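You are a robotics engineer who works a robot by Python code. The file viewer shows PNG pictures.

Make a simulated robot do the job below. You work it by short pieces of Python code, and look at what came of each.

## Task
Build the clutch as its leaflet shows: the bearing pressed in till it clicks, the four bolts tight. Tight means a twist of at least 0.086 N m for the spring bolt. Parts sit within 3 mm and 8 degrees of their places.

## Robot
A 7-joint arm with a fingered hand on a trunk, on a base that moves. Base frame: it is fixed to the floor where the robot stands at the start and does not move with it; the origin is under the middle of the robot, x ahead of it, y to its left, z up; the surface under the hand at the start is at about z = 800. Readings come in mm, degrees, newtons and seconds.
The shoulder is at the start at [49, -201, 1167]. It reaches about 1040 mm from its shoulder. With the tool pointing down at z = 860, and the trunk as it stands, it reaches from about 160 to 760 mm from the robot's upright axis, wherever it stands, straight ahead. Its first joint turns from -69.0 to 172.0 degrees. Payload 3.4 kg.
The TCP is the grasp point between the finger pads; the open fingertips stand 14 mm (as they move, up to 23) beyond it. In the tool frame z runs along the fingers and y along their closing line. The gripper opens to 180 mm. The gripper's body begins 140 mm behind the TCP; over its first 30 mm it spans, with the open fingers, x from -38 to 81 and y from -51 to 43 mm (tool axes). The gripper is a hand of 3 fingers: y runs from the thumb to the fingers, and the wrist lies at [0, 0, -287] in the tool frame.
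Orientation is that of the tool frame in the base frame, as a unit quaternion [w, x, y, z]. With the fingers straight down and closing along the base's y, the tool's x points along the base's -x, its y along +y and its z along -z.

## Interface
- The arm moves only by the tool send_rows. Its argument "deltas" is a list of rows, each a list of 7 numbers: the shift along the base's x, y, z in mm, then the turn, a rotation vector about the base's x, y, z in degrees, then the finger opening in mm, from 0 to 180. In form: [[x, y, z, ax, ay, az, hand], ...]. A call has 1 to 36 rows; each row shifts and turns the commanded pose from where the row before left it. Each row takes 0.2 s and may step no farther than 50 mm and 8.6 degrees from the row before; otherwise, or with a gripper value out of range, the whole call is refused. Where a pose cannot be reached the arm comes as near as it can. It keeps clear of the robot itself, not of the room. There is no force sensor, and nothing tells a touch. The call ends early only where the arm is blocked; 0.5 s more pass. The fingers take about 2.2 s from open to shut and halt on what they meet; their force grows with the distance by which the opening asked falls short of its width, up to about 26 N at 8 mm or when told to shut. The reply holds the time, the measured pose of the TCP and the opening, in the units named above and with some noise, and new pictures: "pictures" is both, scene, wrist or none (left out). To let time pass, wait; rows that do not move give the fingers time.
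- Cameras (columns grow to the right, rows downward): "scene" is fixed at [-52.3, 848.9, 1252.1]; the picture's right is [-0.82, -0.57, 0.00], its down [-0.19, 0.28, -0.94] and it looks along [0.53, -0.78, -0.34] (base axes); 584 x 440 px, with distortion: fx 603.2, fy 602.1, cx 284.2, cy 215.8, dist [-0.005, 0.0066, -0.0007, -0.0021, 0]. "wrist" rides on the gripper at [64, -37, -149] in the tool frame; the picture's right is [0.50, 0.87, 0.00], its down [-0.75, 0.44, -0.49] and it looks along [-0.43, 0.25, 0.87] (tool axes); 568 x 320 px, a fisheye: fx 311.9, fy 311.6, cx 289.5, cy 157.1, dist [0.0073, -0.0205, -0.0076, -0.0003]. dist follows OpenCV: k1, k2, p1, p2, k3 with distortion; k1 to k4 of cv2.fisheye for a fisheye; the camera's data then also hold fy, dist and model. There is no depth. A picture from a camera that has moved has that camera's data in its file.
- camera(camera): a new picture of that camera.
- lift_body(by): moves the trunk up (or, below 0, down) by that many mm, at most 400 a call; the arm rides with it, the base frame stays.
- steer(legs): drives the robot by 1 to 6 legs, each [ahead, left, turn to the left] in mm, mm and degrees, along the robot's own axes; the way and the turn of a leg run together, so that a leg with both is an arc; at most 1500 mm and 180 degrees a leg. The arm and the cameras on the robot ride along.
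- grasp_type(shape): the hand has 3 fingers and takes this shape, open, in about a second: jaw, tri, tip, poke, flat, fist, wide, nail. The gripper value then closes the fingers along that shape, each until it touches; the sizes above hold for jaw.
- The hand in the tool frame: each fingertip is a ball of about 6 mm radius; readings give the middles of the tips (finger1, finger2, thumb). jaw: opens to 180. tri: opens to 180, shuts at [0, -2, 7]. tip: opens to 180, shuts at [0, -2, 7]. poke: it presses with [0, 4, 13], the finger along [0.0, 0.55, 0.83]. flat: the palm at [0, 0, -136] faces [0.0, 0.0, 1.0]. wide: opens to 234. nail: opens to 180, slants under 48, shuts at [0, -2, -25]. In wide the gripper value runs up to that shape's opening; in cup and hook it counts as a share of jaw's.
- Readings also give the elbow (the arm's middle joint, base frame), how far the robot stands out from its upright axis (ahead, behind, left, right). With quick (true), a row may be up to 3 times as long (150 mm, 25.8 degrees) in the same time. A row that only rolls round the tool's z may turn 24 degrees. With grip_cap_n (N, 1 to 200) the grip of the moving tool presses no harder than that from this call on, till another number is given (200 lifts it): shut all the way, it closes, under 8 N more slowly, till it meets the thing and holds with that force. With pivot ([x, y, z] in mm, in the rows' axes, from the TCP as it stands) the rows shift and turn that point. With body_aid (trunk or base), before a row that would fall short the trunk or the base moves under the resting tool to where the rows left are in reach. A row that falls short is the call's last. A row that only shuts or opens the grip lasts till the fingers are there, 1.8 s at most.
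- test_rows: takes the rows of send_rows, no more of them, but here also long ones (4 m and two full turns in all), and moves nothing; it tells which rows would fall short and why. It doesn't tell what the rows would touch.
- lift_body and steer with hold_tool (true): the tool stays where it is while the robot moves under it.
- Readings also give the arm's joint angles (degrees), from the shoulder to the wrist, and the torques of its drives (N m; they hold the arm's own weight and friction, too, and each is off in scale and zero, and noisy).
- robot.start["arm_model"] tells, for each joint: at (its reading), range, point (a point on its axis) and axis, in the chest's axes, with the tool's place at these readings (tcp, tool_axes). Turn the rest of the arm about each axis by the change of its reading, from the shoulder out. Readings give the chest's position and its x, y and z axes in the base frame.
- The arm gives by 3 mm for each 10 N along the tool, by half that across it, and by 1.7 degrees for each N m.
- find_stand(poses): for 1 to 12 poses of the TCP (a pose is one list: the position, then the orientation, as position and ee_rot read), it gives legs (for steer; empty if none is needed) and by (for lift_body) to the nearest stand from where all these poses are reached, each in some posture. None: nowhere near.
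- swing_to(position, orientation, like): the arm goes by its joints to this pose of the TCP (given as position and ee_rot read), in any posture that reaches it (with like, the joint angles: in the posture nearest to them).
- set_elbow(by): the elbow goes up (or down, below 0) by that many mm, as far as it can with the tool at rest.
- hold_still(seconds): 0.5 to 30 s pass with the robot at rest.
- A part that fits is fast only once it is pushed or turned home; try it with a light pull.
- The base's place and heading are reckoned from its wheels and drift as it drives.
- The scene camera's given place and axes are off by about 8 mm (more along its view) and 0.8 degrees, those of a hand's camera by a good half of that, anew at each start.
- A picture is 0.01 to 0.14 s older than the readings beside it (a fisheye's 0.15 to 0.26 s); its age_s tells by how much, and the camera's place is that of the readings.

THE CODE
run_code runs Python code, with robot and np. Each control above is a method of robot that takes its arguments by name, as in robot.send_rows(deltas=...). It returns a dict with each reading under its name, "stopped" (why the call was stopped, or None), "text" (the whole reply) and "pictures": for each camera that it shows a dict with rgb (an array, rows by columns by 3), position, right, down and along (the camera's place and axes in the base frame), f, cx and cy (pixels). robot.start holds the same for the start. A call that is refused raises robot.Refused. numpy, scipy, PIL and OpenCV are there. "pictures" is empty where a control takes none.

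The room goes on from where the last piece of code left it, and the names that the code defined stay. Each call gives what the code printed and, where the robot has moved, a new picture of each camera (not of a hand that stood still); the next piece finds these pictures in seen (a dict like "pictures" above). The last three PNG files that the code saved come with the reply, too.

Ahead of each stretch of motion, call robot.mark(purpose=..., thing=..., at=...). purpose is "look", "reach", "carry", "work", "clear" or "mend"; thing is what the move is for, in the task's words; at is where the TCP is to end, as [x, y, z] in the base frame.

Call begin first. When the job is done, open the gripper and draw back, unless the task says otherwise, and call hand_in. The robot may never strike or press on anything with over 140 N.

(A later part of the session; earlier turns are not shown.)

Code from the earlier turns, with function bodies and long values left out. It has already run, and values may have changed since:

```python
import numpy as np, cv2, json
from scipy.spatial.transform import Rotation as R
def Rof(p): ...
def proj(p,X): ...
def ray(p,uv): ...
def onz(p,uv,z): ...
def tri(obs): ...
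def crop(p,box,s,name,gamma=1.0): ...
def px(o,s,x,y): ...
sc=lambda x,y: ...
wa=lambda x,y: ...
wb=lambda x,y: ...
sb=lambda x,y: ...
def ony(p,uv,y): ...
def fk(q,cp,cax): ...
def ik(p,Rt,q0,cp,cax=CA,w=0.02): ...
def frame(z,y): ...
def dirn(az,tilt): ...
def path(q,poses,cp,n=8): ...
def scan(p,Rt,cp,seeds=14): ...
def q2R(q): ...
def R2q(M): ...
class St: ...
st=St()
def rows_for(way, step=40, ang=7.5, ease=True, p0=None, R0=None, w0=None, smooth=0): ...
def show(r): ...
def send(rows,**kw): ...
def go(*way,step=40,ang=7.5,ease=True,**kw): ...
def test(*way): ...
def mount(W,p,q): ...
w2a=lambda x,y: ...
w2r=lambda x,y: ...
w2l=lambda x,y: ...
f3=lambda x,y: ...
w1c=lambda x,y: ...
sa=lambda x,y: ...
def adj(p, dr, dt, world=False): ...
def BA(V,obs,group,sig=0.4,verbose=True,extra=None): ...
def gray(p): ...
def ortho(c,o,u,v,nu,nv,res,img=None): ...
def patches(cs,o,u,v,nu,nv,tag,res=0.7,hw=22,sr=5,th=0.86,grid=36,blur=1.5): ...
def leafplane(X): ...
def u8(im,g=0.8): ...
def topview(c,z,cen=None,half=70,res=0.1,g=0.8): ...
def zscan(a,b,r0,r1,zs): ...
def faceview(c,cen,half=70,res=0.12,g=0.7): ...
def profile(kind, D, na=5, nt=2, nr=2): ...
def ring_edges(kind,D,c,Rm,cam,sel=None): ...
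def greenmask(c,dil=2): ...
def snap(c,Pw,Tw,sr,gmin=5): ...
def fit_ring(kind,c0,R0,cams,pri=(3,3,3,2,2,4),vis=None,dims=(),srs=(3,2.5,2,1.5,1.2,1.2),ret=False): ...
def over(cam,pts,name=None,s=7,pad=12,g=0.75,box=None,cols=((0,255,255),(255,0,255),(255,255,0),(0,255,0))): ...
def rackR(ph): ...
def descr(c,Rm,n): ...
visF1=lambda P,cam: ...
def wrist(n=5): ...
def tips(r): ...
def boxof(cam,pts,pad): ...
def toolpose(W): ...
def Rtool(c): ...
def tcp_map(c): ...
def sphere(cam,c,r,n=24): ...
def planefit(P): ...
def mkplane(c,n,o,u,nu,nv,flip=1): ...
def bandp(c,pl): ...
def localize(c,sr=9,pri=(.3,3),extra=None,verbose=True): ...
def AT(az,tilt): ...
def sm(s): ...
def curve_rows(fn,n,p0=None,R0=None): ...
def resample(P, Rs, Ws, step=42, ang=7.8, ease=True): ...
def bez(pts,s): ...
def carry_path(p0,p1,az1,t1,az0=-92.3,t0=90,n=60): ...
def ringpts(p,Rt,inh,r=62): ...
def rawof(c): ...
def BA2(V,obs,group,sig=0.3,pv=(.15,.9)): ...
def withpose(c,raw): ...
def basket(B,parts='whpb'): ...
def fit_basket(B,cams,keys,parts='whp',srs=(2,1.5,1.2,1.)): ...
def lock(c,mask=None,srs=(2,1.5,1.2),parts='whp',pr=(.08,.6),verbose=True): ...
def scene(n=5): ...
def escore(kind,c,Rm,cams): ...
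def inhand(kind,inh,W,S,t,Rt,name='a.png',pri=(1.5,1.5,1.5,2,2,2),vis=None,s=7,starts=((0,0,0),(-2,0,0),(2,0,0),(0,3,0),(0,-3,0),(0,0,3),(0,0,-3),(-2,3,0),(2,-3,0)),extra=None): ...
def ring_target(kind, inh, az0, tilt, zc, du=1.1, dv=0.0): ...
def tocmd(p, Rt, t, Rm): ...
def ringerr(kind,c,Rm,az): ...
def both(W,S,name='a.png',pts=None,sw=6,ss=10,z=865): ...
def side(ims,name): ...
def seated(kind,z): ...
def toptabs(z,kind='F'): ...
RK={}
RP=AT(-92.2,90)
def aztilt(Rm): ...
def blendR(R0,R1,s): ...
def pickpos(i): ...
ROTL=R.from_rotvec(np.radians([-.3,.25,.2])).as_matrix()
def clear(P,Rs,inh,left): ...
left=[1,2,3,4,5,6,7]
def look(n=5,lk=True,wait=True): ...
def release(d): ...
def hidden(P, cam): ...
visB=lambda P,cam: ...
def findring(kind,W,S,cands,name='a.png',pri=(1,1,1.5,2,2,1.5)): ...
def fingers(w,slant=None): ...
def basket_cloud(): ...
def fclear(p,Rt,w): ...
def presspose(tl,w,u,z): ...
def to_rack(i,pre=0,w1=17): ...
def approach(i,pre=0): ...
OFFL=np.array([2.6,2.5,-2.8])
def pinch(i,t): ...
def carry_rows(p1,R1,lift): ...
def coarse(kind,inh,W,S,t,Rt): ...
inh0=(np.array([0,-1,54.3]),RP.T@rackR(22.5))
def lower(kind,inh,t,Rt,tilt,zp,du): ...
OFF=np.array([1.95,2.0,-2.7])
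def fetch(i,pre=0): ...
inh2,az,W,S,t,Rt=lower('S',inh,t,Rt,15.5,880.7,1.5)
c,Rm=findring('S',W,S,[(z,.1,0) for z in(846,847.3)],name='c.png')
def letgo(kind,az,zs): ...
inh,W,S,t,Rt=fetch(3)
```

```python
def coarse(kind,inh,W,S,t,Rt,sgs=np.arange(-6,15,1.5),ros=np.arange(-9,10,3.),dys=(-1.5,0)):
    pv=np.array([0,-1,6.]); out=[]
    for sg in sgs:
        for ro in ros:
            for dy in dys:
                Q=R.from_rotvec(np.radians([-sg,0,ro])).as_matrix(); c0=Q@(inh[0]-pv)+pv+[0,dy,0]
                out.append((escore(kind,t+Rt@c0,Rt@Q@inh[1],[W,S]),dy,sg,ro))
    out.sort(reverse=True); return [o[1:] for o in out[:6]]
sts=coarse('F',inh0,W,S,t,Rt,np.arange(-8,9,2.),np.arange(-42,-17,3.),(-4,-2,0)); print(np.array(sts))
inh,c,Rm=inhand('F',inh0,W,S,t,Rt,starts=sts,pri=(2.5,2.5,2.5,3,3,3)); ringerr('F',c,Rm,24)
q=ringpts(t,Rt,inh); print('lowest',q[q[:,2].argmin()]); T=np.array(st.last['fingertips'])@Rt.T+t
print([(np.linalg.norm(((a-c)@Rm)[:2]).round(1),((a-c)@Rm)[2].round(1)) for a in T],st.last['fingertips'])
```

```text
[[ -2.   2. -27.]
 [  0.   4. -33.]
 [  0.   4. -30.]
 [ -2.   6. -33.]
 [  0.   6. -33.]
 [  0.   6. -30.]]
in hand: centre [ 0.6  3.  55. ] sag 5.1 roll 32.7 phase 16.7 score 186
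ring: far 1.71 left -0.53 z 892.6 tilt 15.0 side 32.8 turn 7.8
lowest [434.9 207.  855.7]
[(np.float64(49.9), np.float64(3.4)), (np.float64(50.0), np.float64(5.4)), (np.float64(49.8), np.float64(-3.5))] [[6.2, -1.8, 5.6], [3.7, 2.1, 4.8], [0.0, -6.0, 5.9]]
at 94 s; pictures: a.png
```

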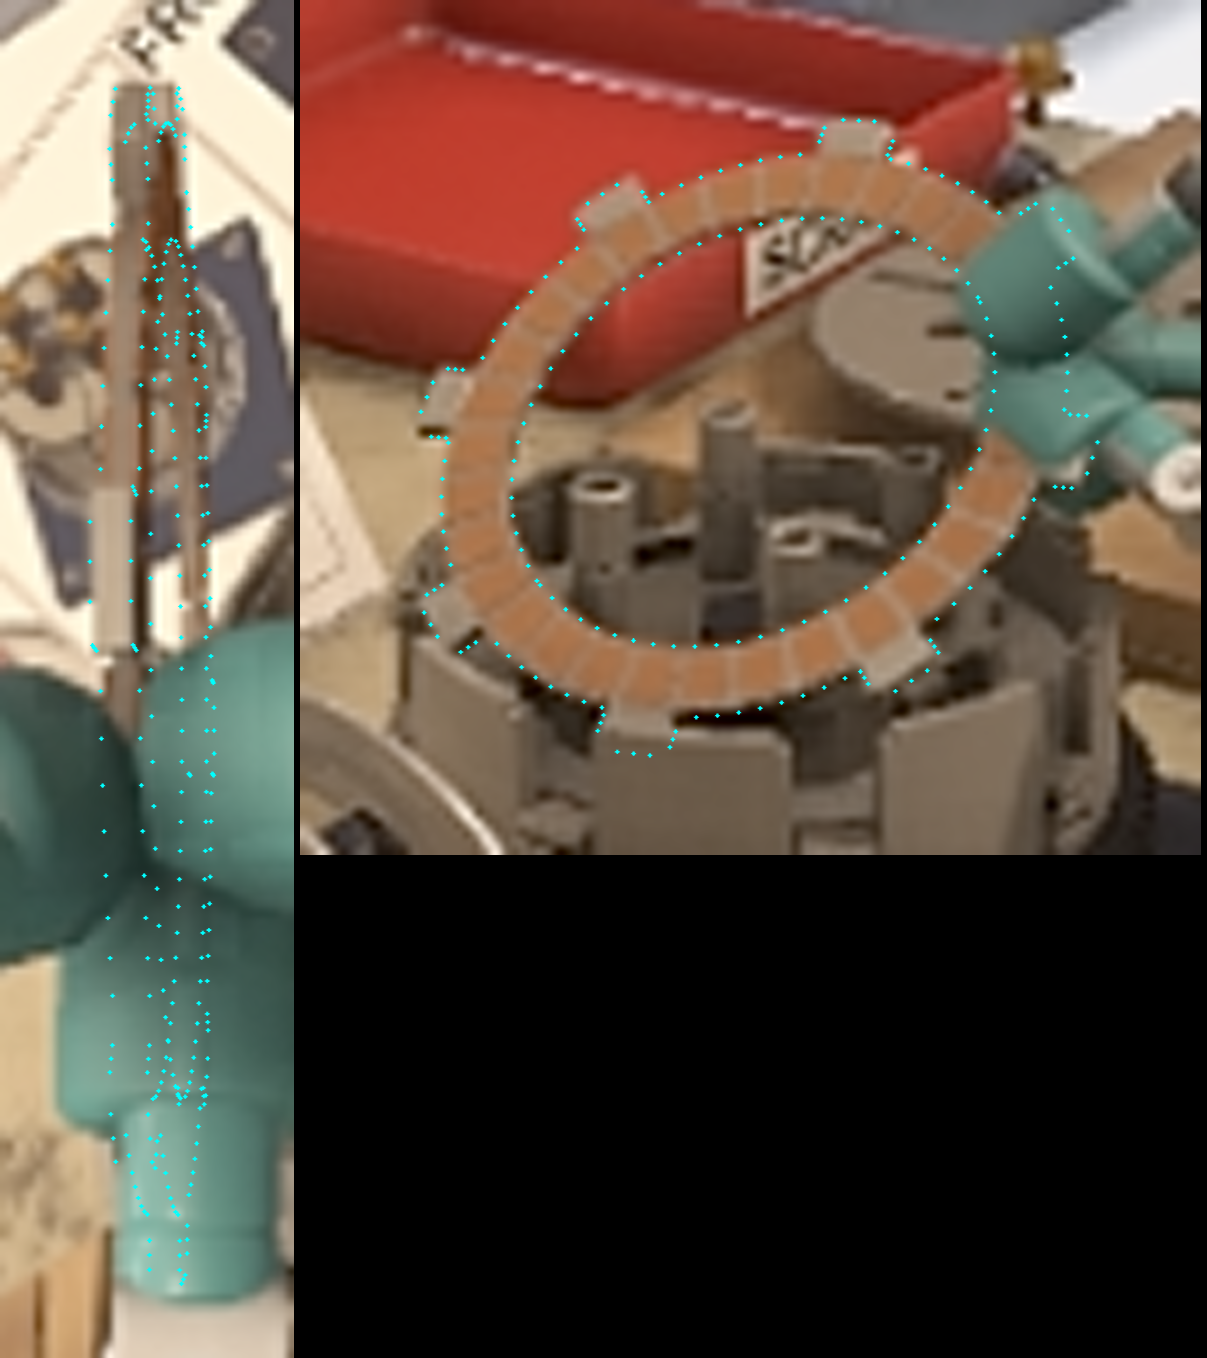

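```python
robot.mark(purpose='mend',thing='friction plate',at=list(map(float,st.p+[0,0,5])))
r=send([[0,0,5,0,0,0,0],[0,0,0,0,0,0,0],[0,0,0,0,0,0,0]],grip_cap_n=9); print(r['fingertips'])
W,S,t,Rt=look(); print(st.last['fingertips'])
sts=coarse('F',inh0,W,S,t,Rt,np.arange(-4,17,2.),np.arange(-36,7,3.),(-2,0)); print(np.array(sts))
inh,c,Rm=inhand('F',inh0,W,S,t,Rt,starts=sts,pri=(2.5,2.5,2.5,3,3,3)); ringerr('F',c,Rm,24)
```

```text
t 95.2 pos [391.9, 132.3, 915.7] dp [ 1.8 -1.3  0.6] dR [-0.2  0.3  0.1] w 0.0 q [  83.   76. -117.  120.  -56.  -32.  -49.]  
[[5.7, 2.1, 7.3], [2.7, 3.9, 5.4], [-0.1, -6.6, 6.8]]
t 95.7 pos [391.8, 132.3, 915.6] dp [ 1.7 -1.3  0.5] dR [-0.2  0.3  0.1] w 0.0 q [  83.   76. -117.  120.  -56.  -32.  -49.]  
loc 53 [-0.2 -0.1  0.1  0.4  2.   0.6] med 0.08
lock [ 0.   -0.01  0.01 -0.34 -0.07  0.45]
tcp map [393.1 135.4 913.1] minus cmd [ 3.   1.8 -2. ] rot [-0.4  0.2  0.2]
[[5.7, 2.1, 7.3], [2.7, 3.9, 5.4], [-0.1, -6.6, 6.8]]
[[ -2.   4. -24.]
 [ -2.   6. -21.]
 [  0.   4. -21.]
 [  0.   6. -21.]
 [ -2.  12. -27.]
 [ -2.   6. -18.]]
in hand: centre [-1.7  1.1 50.6] sag 3.9 roll 24.2 phase 21.3 score 124
ring: far -2.21 left 0.82 z 901.5 tilt 14.7 side 24.3 turn 2.6
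at 96 s; pictures: scene, wrist, a.png
```

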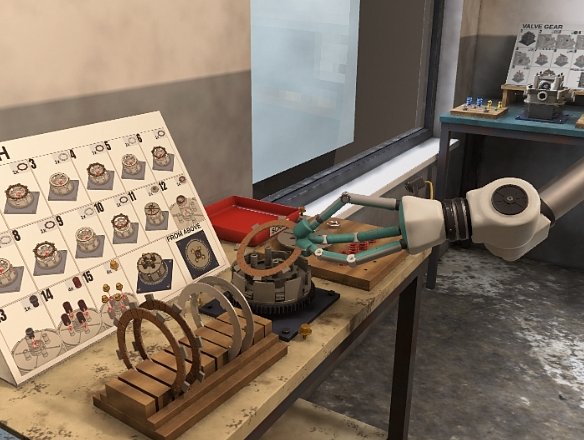

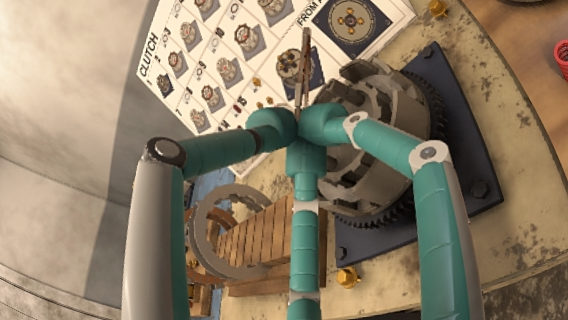

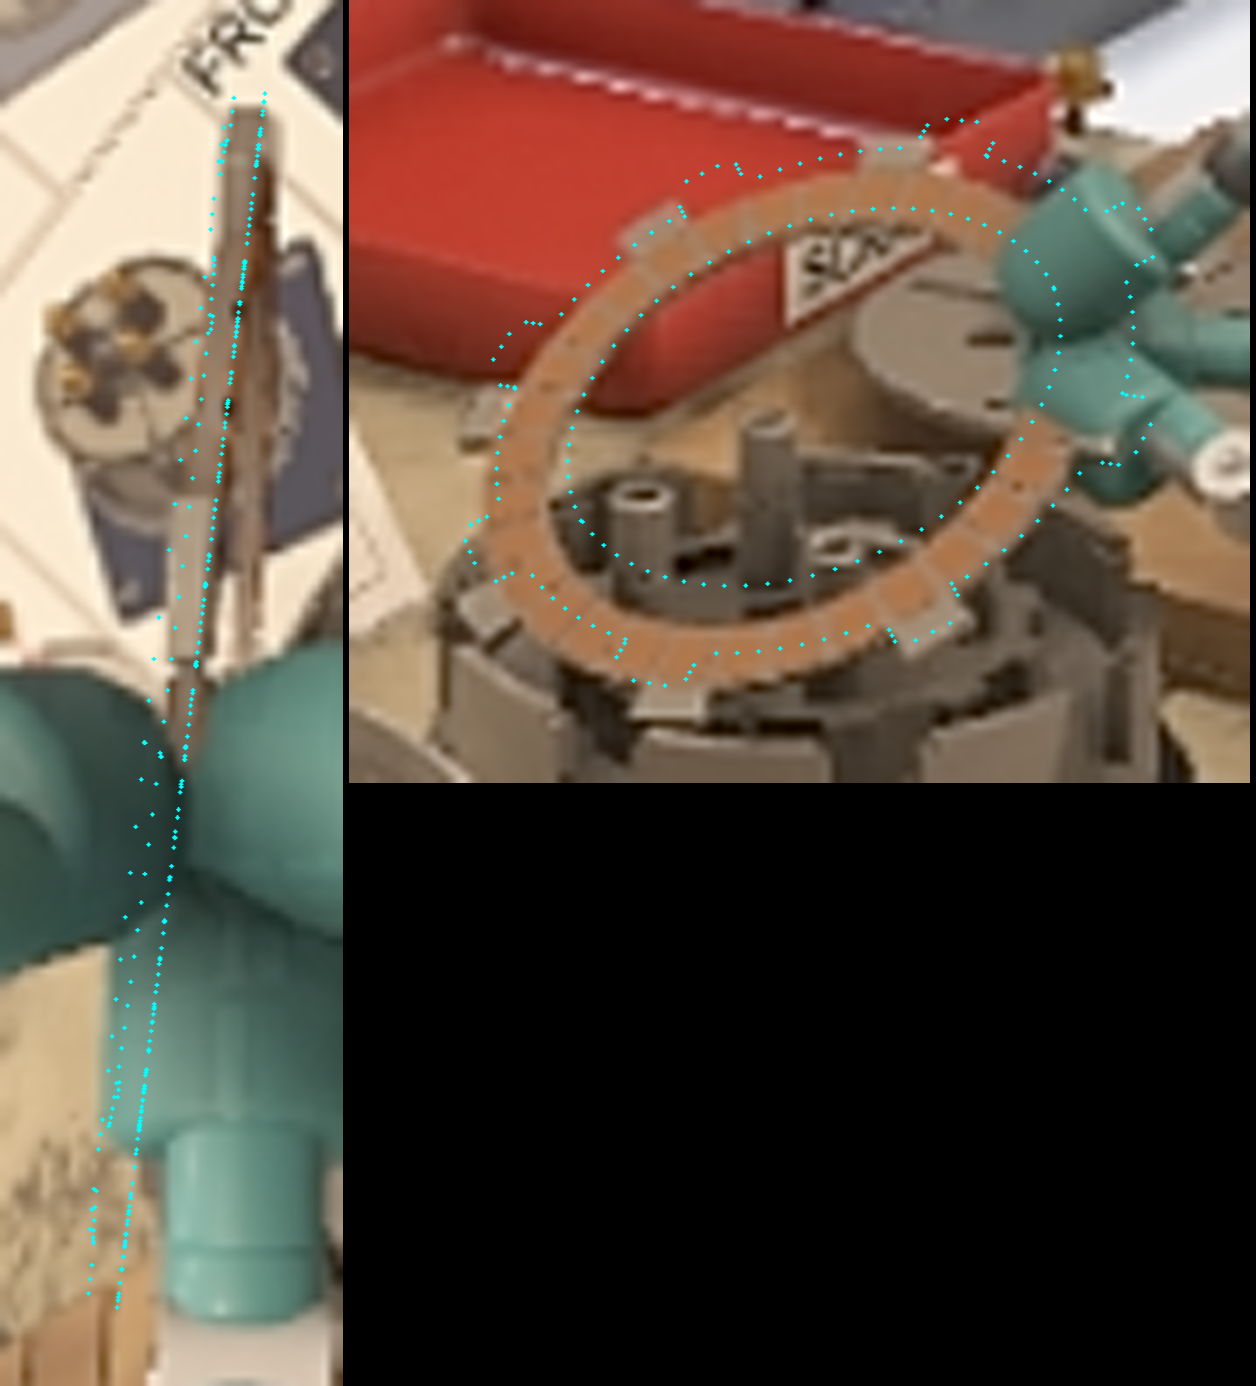

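```python
best=None
for ro in(-22,-25,-28):
  for sg in(4,7,10):
    for ph in(0,-4,4):
        pv=np.array([2,-2,6.]); Q=R.from_rotvec(np.radians([0,0,ro])).as_matrix()@R.from_rotvec(np.radians([-sg,ph,0])).as_matrix()
        o=fit_ring('F',t+Rt@(Q@np.array([0,0,49.5])+pv),Rt@Q@inh0[1],[S],pri=(2,2,2,3,3,3),srs=(3,2,1.3))
        if best is None or o[3]>best[3]: best=o
inh=((best[0]-t)@Rt,Rt.T@best[1]); inh,c,Rm=inhand('F',inh,W,S,t,Rt,starts=((0,0,0),(1,0,0),(-1,0,0),(0,0,2),(0,0,-2))); ringerr('F',c,Rm,24)
p,Rt_,az=ring_target('F',inh,24,14,885,du=1.2); pc,Rc=tocmd(p,Rt_,t,Rt); print(az,pc,np.degrees(R.from_matrix(Rc@st.R.T).as_rotvec())); test((pc,Rc,0))
```

```text
in hand: centre [ 1.9  7.4 56.7] sag 6.8 roll 26.3 phase 16.9 score 152
ring: far 2.47 left -2.71 z 894.0 tilt 17.3 side 26.5 turn 8.1
17.41659287981443 [385.5 137.8 901.6] [ 26.2   4.9 -11.2]
4 every row is in reach
fingertips at the last pose, as now bent (base frame): [[393.0, 134.0, 897.0], [390.0, 138.0, 897.0], [394.0, 136.0, 906.0]]
at 96 s; pictures: scene, wrist, a.png
```

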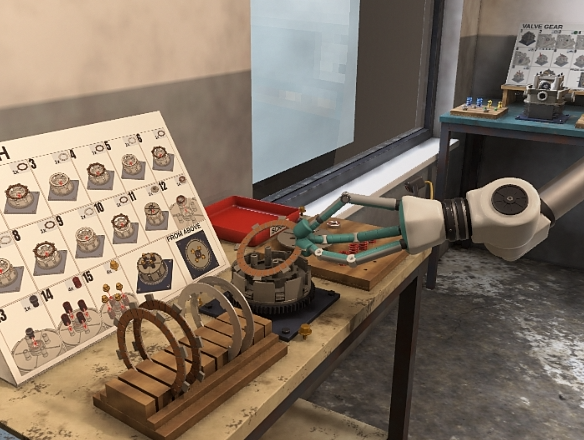

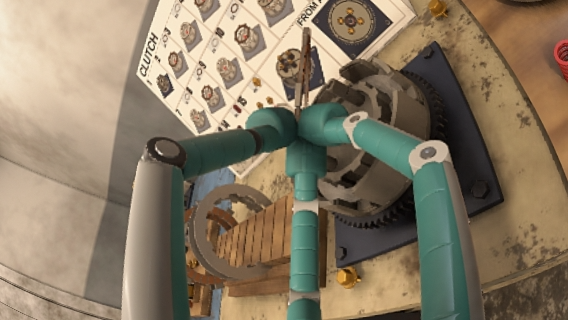

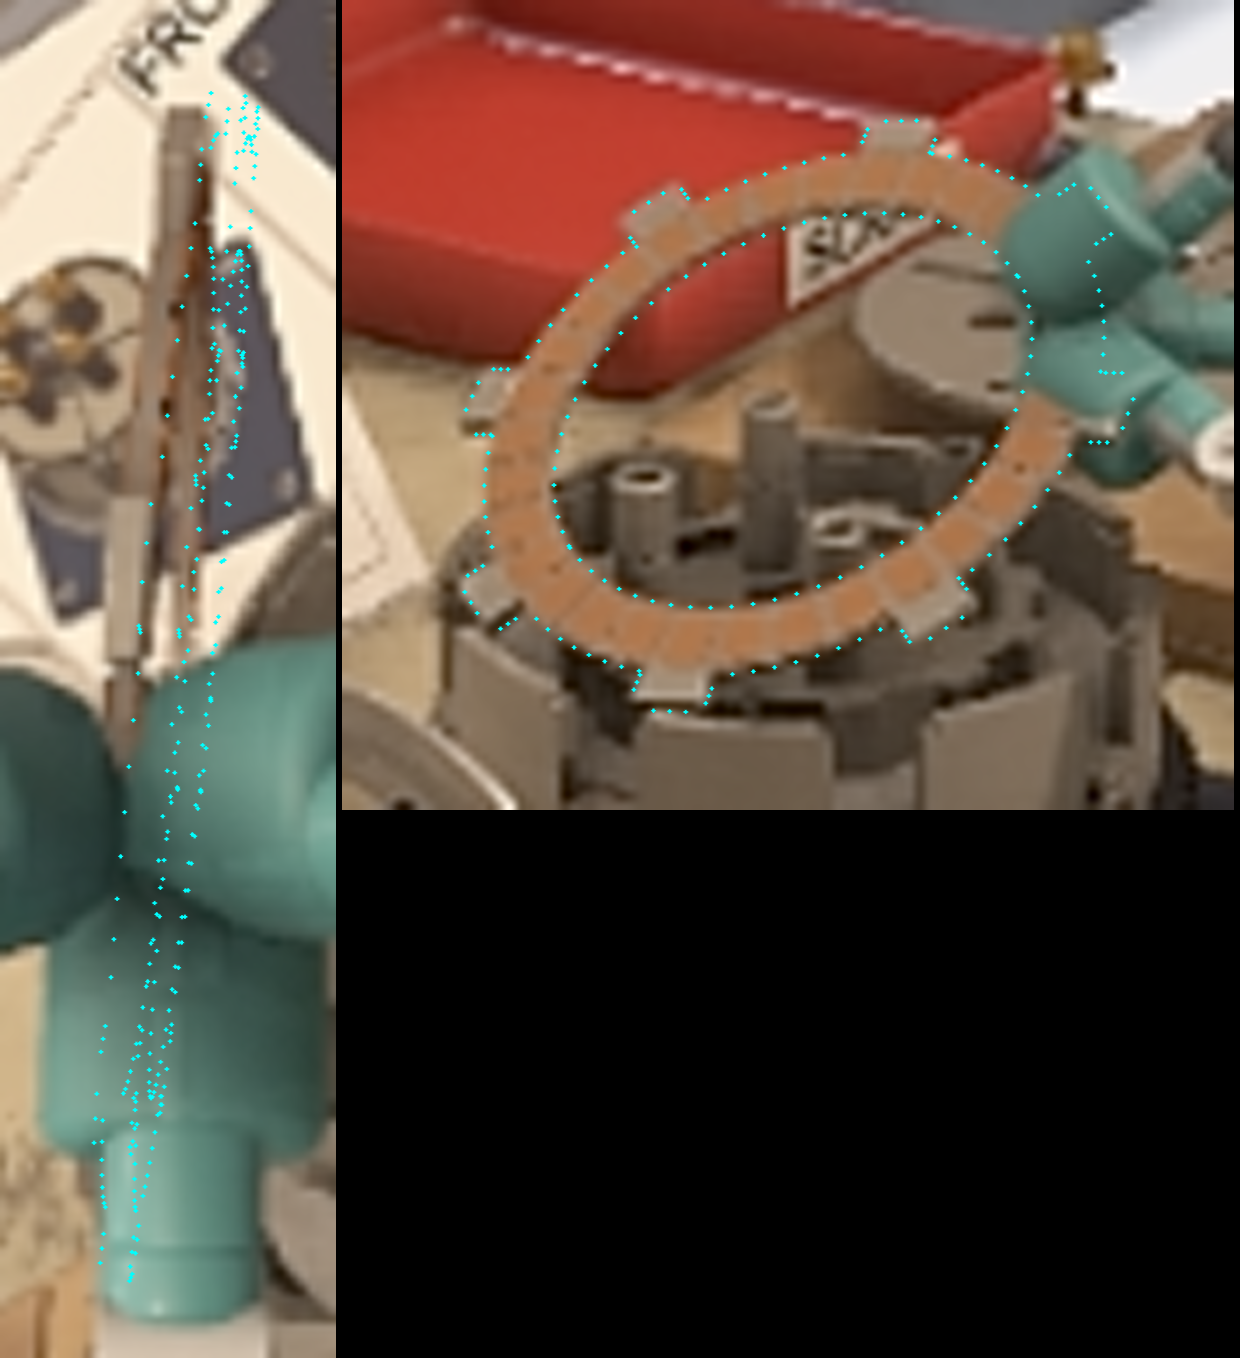

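```python
def alongray(kind,inh,W,S,t,Rt,name='a.png'):
    c=t+Rt@inh[0]; Rm=Rt@inh[1]; c,Rm,_,_=fit_ring(kind,c,Rm,[S],pri=(1,1,1,2,2,2),srs=(2,1.5,1.2)); v=c-S['position']; v/=np.linalg.norm(v)
    o=max((fit_ring(kind,c+v*k,Rm,[W,S],pri=(1,1,1,1.5,1.5,1.5),srs=(1.5,1.2,1.)) for k in np.arange(-7.5,8,1.5)),key=lambda o:o[3])
    return inhand(kind,((o[0]-t)@Rt,Rt.T@o[1]),W,S,t,Rt,starts=((0,0,0),),name=name)
inh,c,Rm=alongray('F',inh,W,S,t,Rt,'b.png'); ringerr('F',c,Rm,24)
p,Rt_,az=ring_target('F',inh,22,14,888,du=1.2); pc,Rc=tocmd(p,Rt_,t,Rt); print(az,pc)
r=go((np.r_[(pc[:2]+st.p[:2])/2,st.p[2]],blendR(st.R,Rc,.6),0),(pc,Rc,0),step=8,ang=5,ease=False); print(r['fingertips'])
W,S,t,Rt=look(); inh,c,Rm=alongray('F',inh,W,S,t,Rt); ringerr('F',c,Rm,az)
```

```text
in hand: centre [-2.7  5.8 55.3] sag 6.6 roll 26.5 phase 16.8 score 166
ring: far 1.43 left 1.81 z 895.9 tilt 17.1 side 26.6 turn 8.2
17.428456742269105 [387.5 134.9 901.1]
t 97.5 pos [387.8, 134.7, 903.0] dp [ 0.3 -0.2  1.9] dR [-0.1  0.2 -0. ] w 0.1 q [  73.   71. -113.  121.  -55.  -48.  -26.]  
[[5.7, 2.1, 7.3], [2.7, 3.9, 5.4], [-0.1, -6.6, 6.8]]
t 98.0 pos [387.8, 134.6, 902.9] dp [ 0.3 -0.3  1.8] dR [-0.1  0.2 -0. ] w 0.1 q [  73.   71. -113.  121.  -55.  -48.  -26.]  
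loc 36 [-0.3 -0.1 -0.  -0.7 -0.2  0. ] med 0.07
lock [-0.   -0.02 -0.01  0.31 -0.14 -0.45]
tcp map [390.3 137.3 899.4] minus cmd [ 2.8  2.4 -1.7] rot [-0.5  0.2 -0. ]
in hand: centre [-0.6  5.7 55.9] sag 6.5 roll 26.2 phase 17.6 score 168
ring: far 1.70 left -1.62 z 887.3 tilt 13.9 side -0.2 turn -1.3
at 98 s; pictures: scene, wrist, b.png, a.png
```

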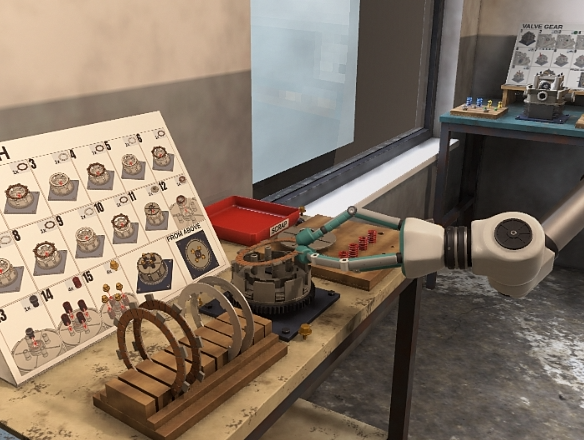

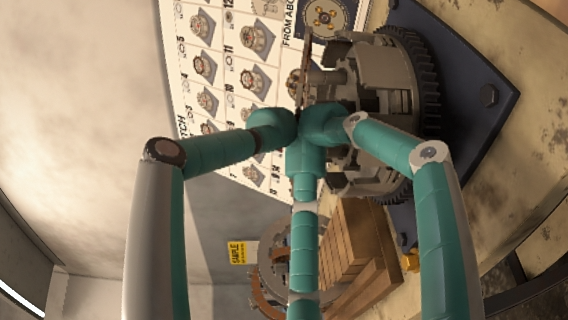

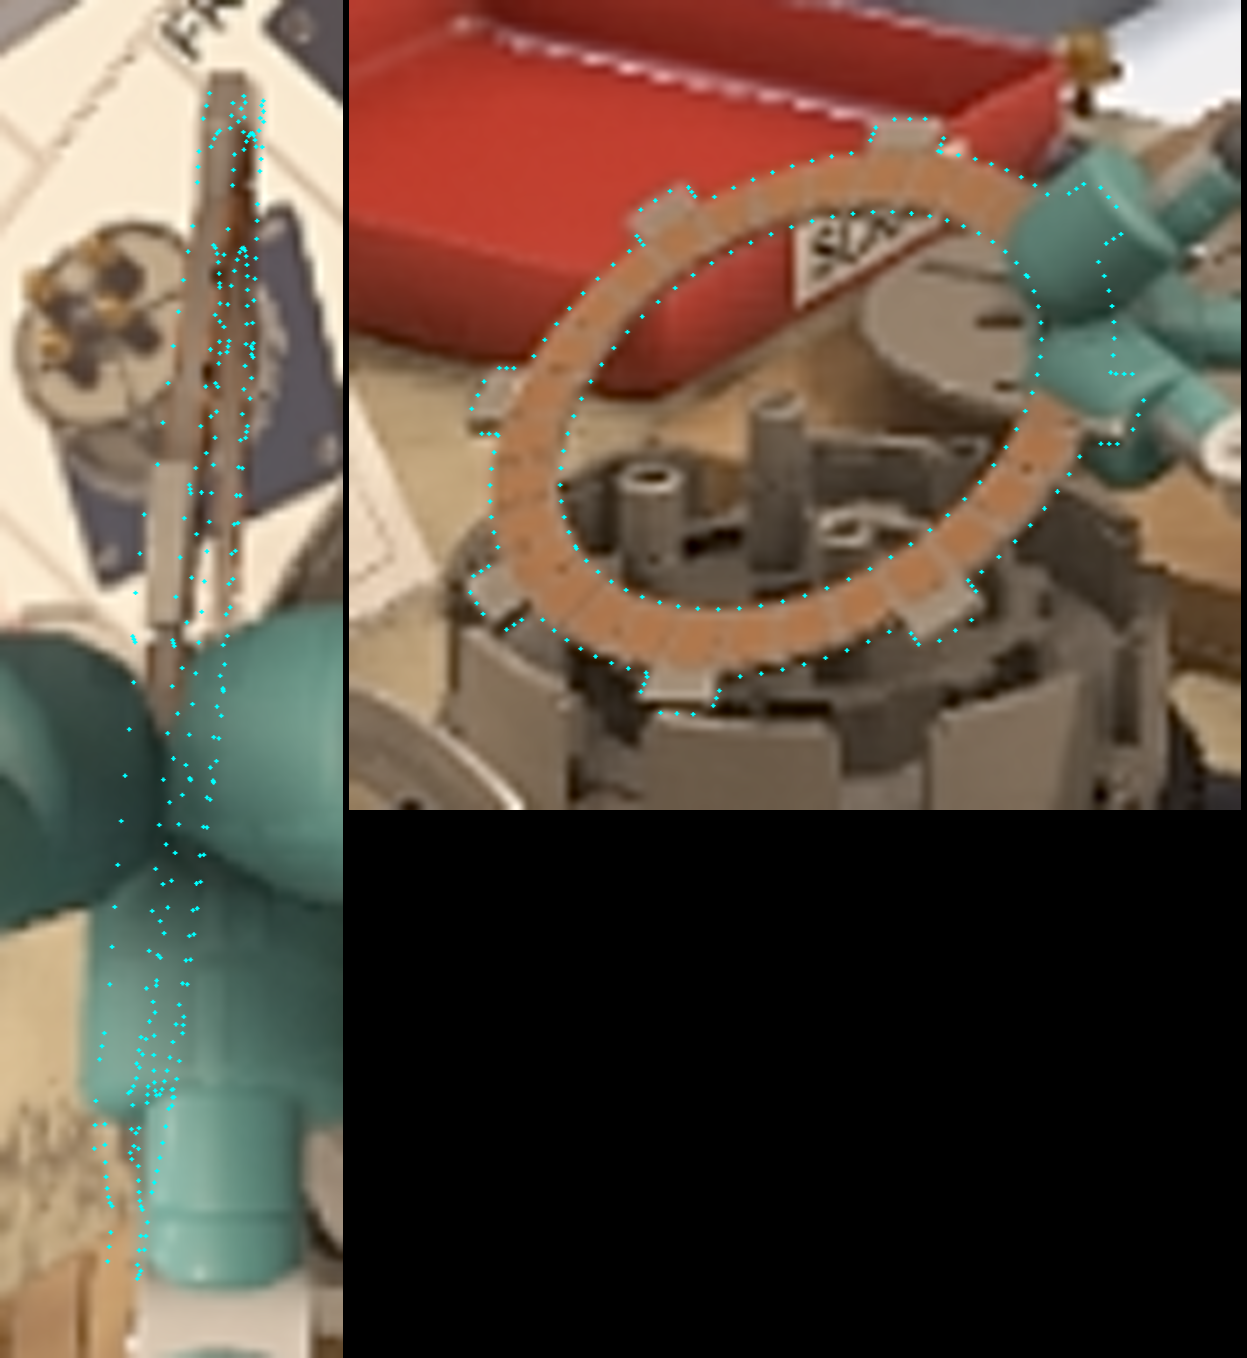

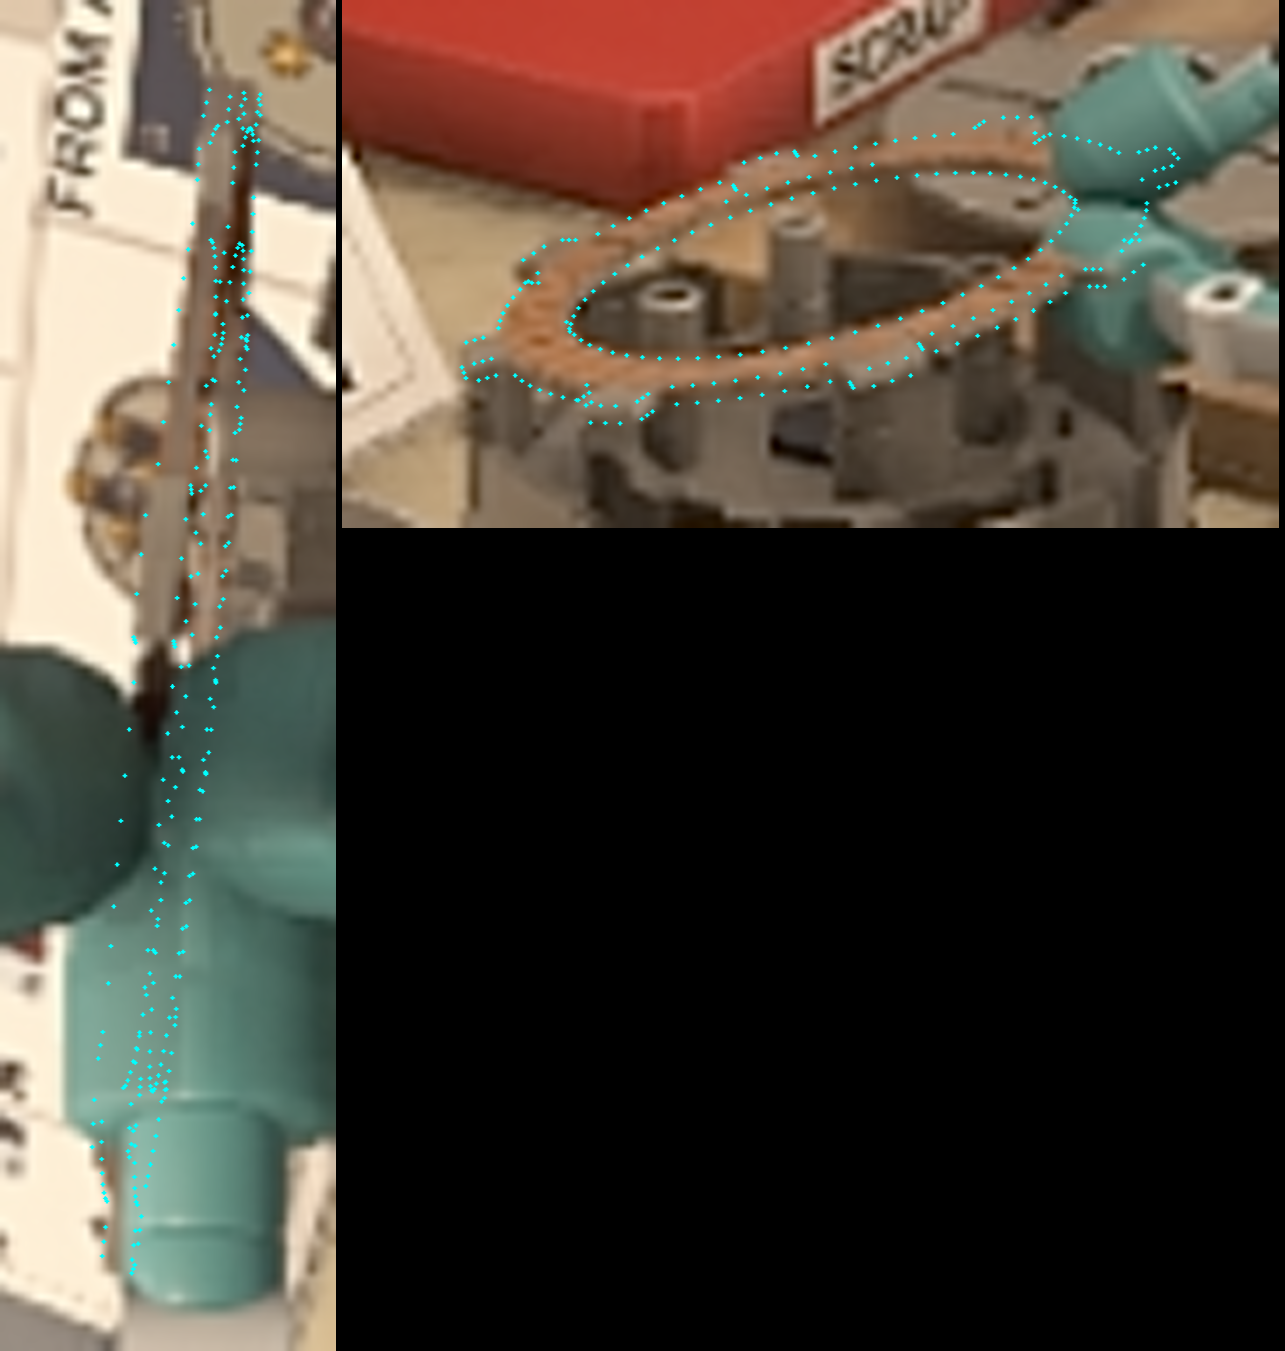

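```python
inh=(inh[0]+np.array([.45,-.2,0]),inh[1])
inh2,az,W,S,t,Rt=lower('F',inh,t,Rt,15.5,884.5,1.4)
T=np.array(st.last['fingertips'])@Rt.T+t; print(T)
```

```text
t 98.9 pos [387.8, 133.3, 888.0] dp [ 0.5 -2.6  1. ] dR [0.4 0.2 0.1] w 0.4 q [  72.   71. -113.  119.  -56.  -46.  -24.]  
[[5.7, 2.1, 7.3], [2.7, 3.9, 5.4], [-0.1, -6.6, 6.8]]
t 99.4 pos [387.6, 133.5, 887.9] dp [ 0.3 -2.4  0.9] dR [0.4 0.3 0.1] w 0.4 q [  72.   71. -113.  119.  -56.  -46.  -24.]  
loc 39 [-0.2 -0.   0.  -0.5 -0.7 -1.5] med 0.05
lock [ 0.01  0.02 -0.    0.84  0.78 -0.2 ]
tcp map [390.4 139.2 884.9] minus cmd [ 3.1  3.3 -2.1] rot [ 0.1  0.1 -0. ]
in hand: centre [ 0.3  5.2 55.2] sag 6.6 roll 25.9 phase 18.2 score 139
ring: far 1.35 left 0.39 z 871.8 tilt 15.3 side -0.8 turn -0.5
ring: far 2.05 left 0.90 z 871.6 tilt 15.2 side -0.5 turn 0.1
[[397.9 137.3 879.4]
 [395.  140.  879.5]
 [398.5 138.8 889.8]]
at 99 s; pictures: scene, wrist, a.png
```

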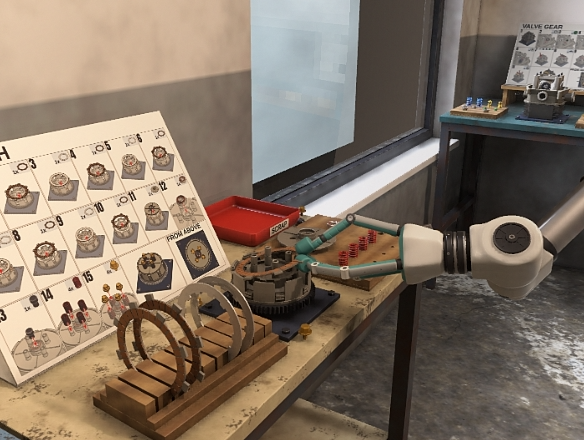

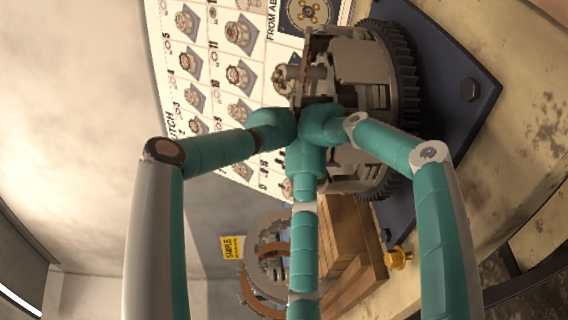

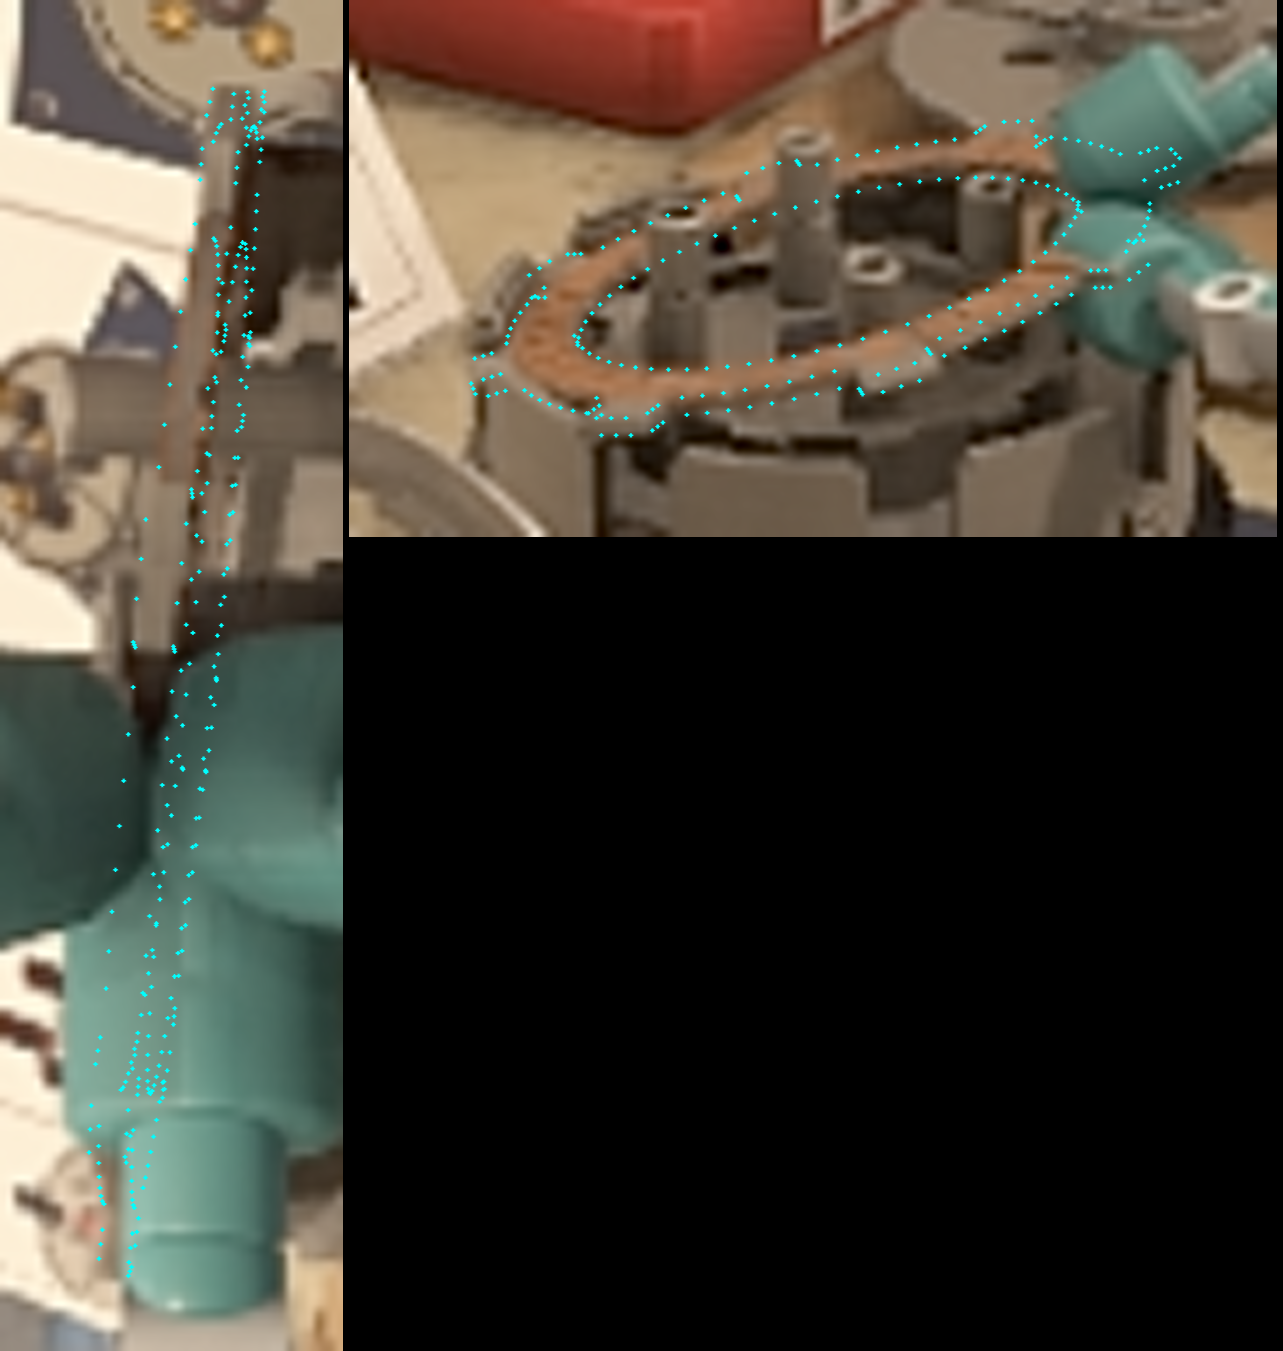

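```python
d=dirn(az,0); zt=st.R[:,2]
robot.mark(purpose='clear',thing='friction plate',at=list(map(float,st.p-15*d)))
rows=[[0,0,0,*(-8*zt),w] for w in(5,9,12.5)]+[[0,0,0,0,0,0,12.5]]+[[*(-3.75*d),0,0,0,12.5]]*4
r=send([[float(x) for x in o] for o in rows]); print(r['fingertips'])
W,S,t,Rt=look(); c,Rm=findring('F',W,S,[(z,.1,0) for z in(848.5,850)])
```

```text
t 101.4 pos [373.7, 130.4, 888.6] dp [ 0.6 -0.7  1.6] dR [0.1 0.5 0. ] w 12.6 q [  75.   72. -117.  121.  -58.  -46.  -47.]  
[[11.0, 6.3, 6.7], [-9.7, 7.1, 6.6], [0.5, -12.1, 6.7]]
t 102.0 pos [373.7, 130.5, 888.4] dp [ 0.6 -0.6  1.4] dR [0.1 0.5 0. ] w 12.6 q [  75.   72. -117.  121.  -58.  -46.  -47.]  
loc 43 [-0.3  0.1 -0.1 -1.2  1.   1.5] med 0.08
lock [-0.01  0.   -0.02  0.5  -0.04 -0.38]
tcp map [376.  133.6 885.1] minus cmd [ 3.   2.4 -2. ] rot [-0.2  0.5 -0.2]
ring: far -0.07 left 0.30 z 848.7 tilt -0.5 side -0.6 turn 0.2
score 54
at 102 s; pictures: scene, wrist, a.png
```

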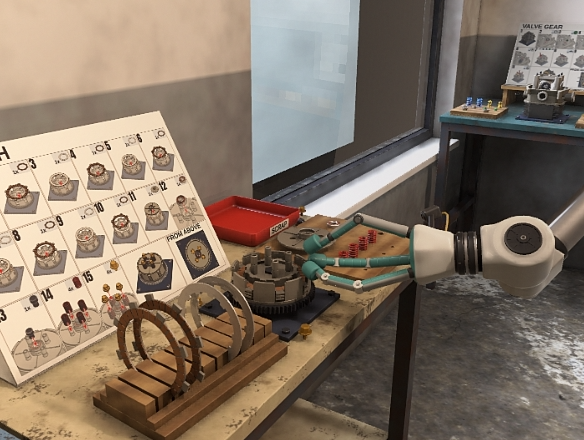

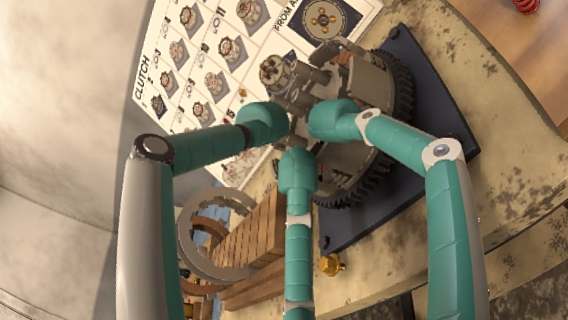

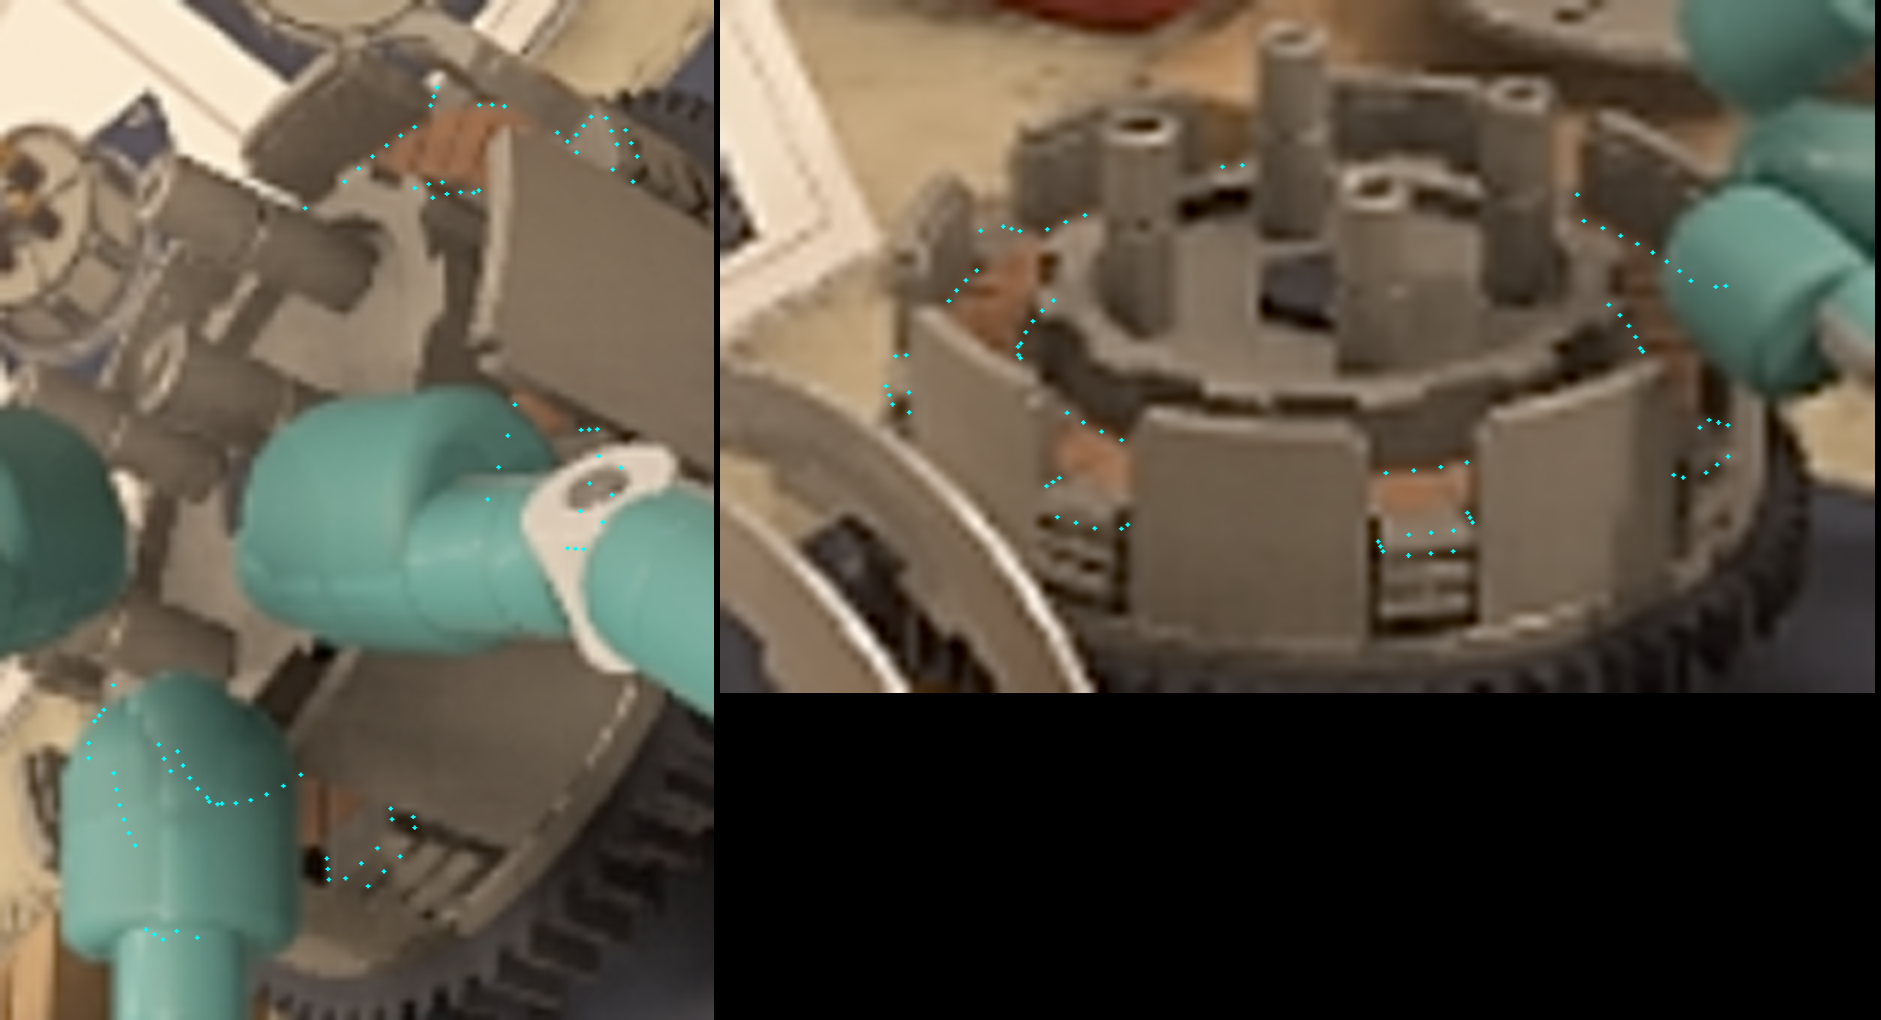

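```python
def fetch(i,pre=0,cap=200,zh=901):
    kind='F' if i<5 else 'S'; nm='friction plate' if i<5 else 'steel plate'
    robot.mark(purpose='reach',thing=nm,at=list(map(float,pickpos(i)-OFF)))
    rows=to_rack(i,pre,18); w=rows[-1][6]; rows+=[[0,0,-6,0,0,0,w],[0,0,-7,0,0,0,w],[0,0,-7,0,0,0,w],[0,0,0,0,0,0,w],[0,-.8,0,0,0,0,0],[0,0,0,0,0,0,0],[0,0,0,0,0,0,0]]
    tx=robot.test_rows(deltas=rows)['text']; assert 'every row' in tx,tx
    r=send(rows,grip_cap_n=cap); print(r['fingertips']); assert r['width']<9
    W,S,t,Rt=look(lk=False,wait=False)
    c,Rm,_,sco=fit_ring(kind,RK[i][0]+[0,0,2],RK[i][1],[W,S],pri=(1,1,1.5,2,2,1),vis=visF1,srs=(3,2,1.5,1.2)); e=(c-t)@Rt; print('pinched: centre in tool',e,round(sco))
    assert 51<e[2]<58.5 and abs(e[0])<3 and abs(e[1]+1)<4
    left.remove(i)
    inh=(np.array([0,-1,54.3]),RP.T@rackR(22.5))
    p,Rt_,az=ring_target(kind,inh,24,16 if i>4 else 10,zh,du=1.2); rows,P,Rs=carry_rows(p-OFFL,ROTL.T@Rt_,128 if i<5 else 122); clear(P,Rs,inh,left)
    tx=robot.test_rows(deltas=rows)['text']; assert 'every row' in tx,tx
    robot.mark(purpose='carry',thing=nm,at=list(map(float,p-OFFL-[0,0,zh-872])))
    r=send(rows); print(len(rows),r['fingertips'])
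    W,S,t,Rt=look(); inh,c,Rm=inhand(kind,inh,W,S,t,Rt,starts=coarse(kind,inh,W,S,t,Rt)); ringerr(kind,c,Rm,az)
    return inh,W,S,t,Rt
inh,W,S,t,Rt=fetch(6,zh=897)
```

```text
finger clearance to plates 12.5
t 108.0 pos [403.6, 318.9, 925.1] dp [ 1.2 -0.6  0.8] dR [ 0.2  0.1 -0.1] w 1.0 q [102.  21. -91.  92.  96. -90. -17.]  
[[4.7, 3.0, 7.3], [-2.9, 3.4, 5.5], [-0.3, -4.9, 5.2]]
loc 36 [ 0.   0.1 -0.  -0.   0.9  1.3] med 0.05
tcp map [404.  322.  921.8] minus cmd [ 1.6  2.5 -2.5] rot [ 0.1  0.2 -0.1]
pinched: centre in tool [-1.5 -1.4 56.2] 96
clear of plates 24, of post axes 18
t 113.1 pos [391.0, 133.2, 914.1] dp [ 0.6 -0.5  0.3] dR [-0.   0.1 -0. ] w 1.1 q [  84.   76. -117.  122.  -46.  -30.  -58.]  
22 [[4.7, 3.0, 7.3], [-2.9, 3.4, 5.5], [-0.1, -3.7, 5.9]]
t 113.6 pos [391.3, 133.3, 914.6] dp [ 0.9 -0.4  0.8] dR [ 0.1  0.1 -0.1] w 1.1 q [  84.   76. -117.  122.  -46.  -30.  -58.]  
loc 54 [-0.2 -0.1  0.1  1.   0.7 -0.1] med 0.08
lock [ 0.    0.02  0.   -0.11  0.12  0.41]
tcp map [393.4 136.1 911.8] minus cmd [ 3.   2.4 -2. ] rot [-0.1  0.  -0.1]
in hand: centre [-2.4 -2.6 55.1] sag -1.8 roll 3.0 phase 20.5 score 163
ring: far 2.82 left 1.91 z 899.4 tilt 13.9 side 2.8 turn 2.1
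at 114 s; pictures: scene, wrist, a.png
```

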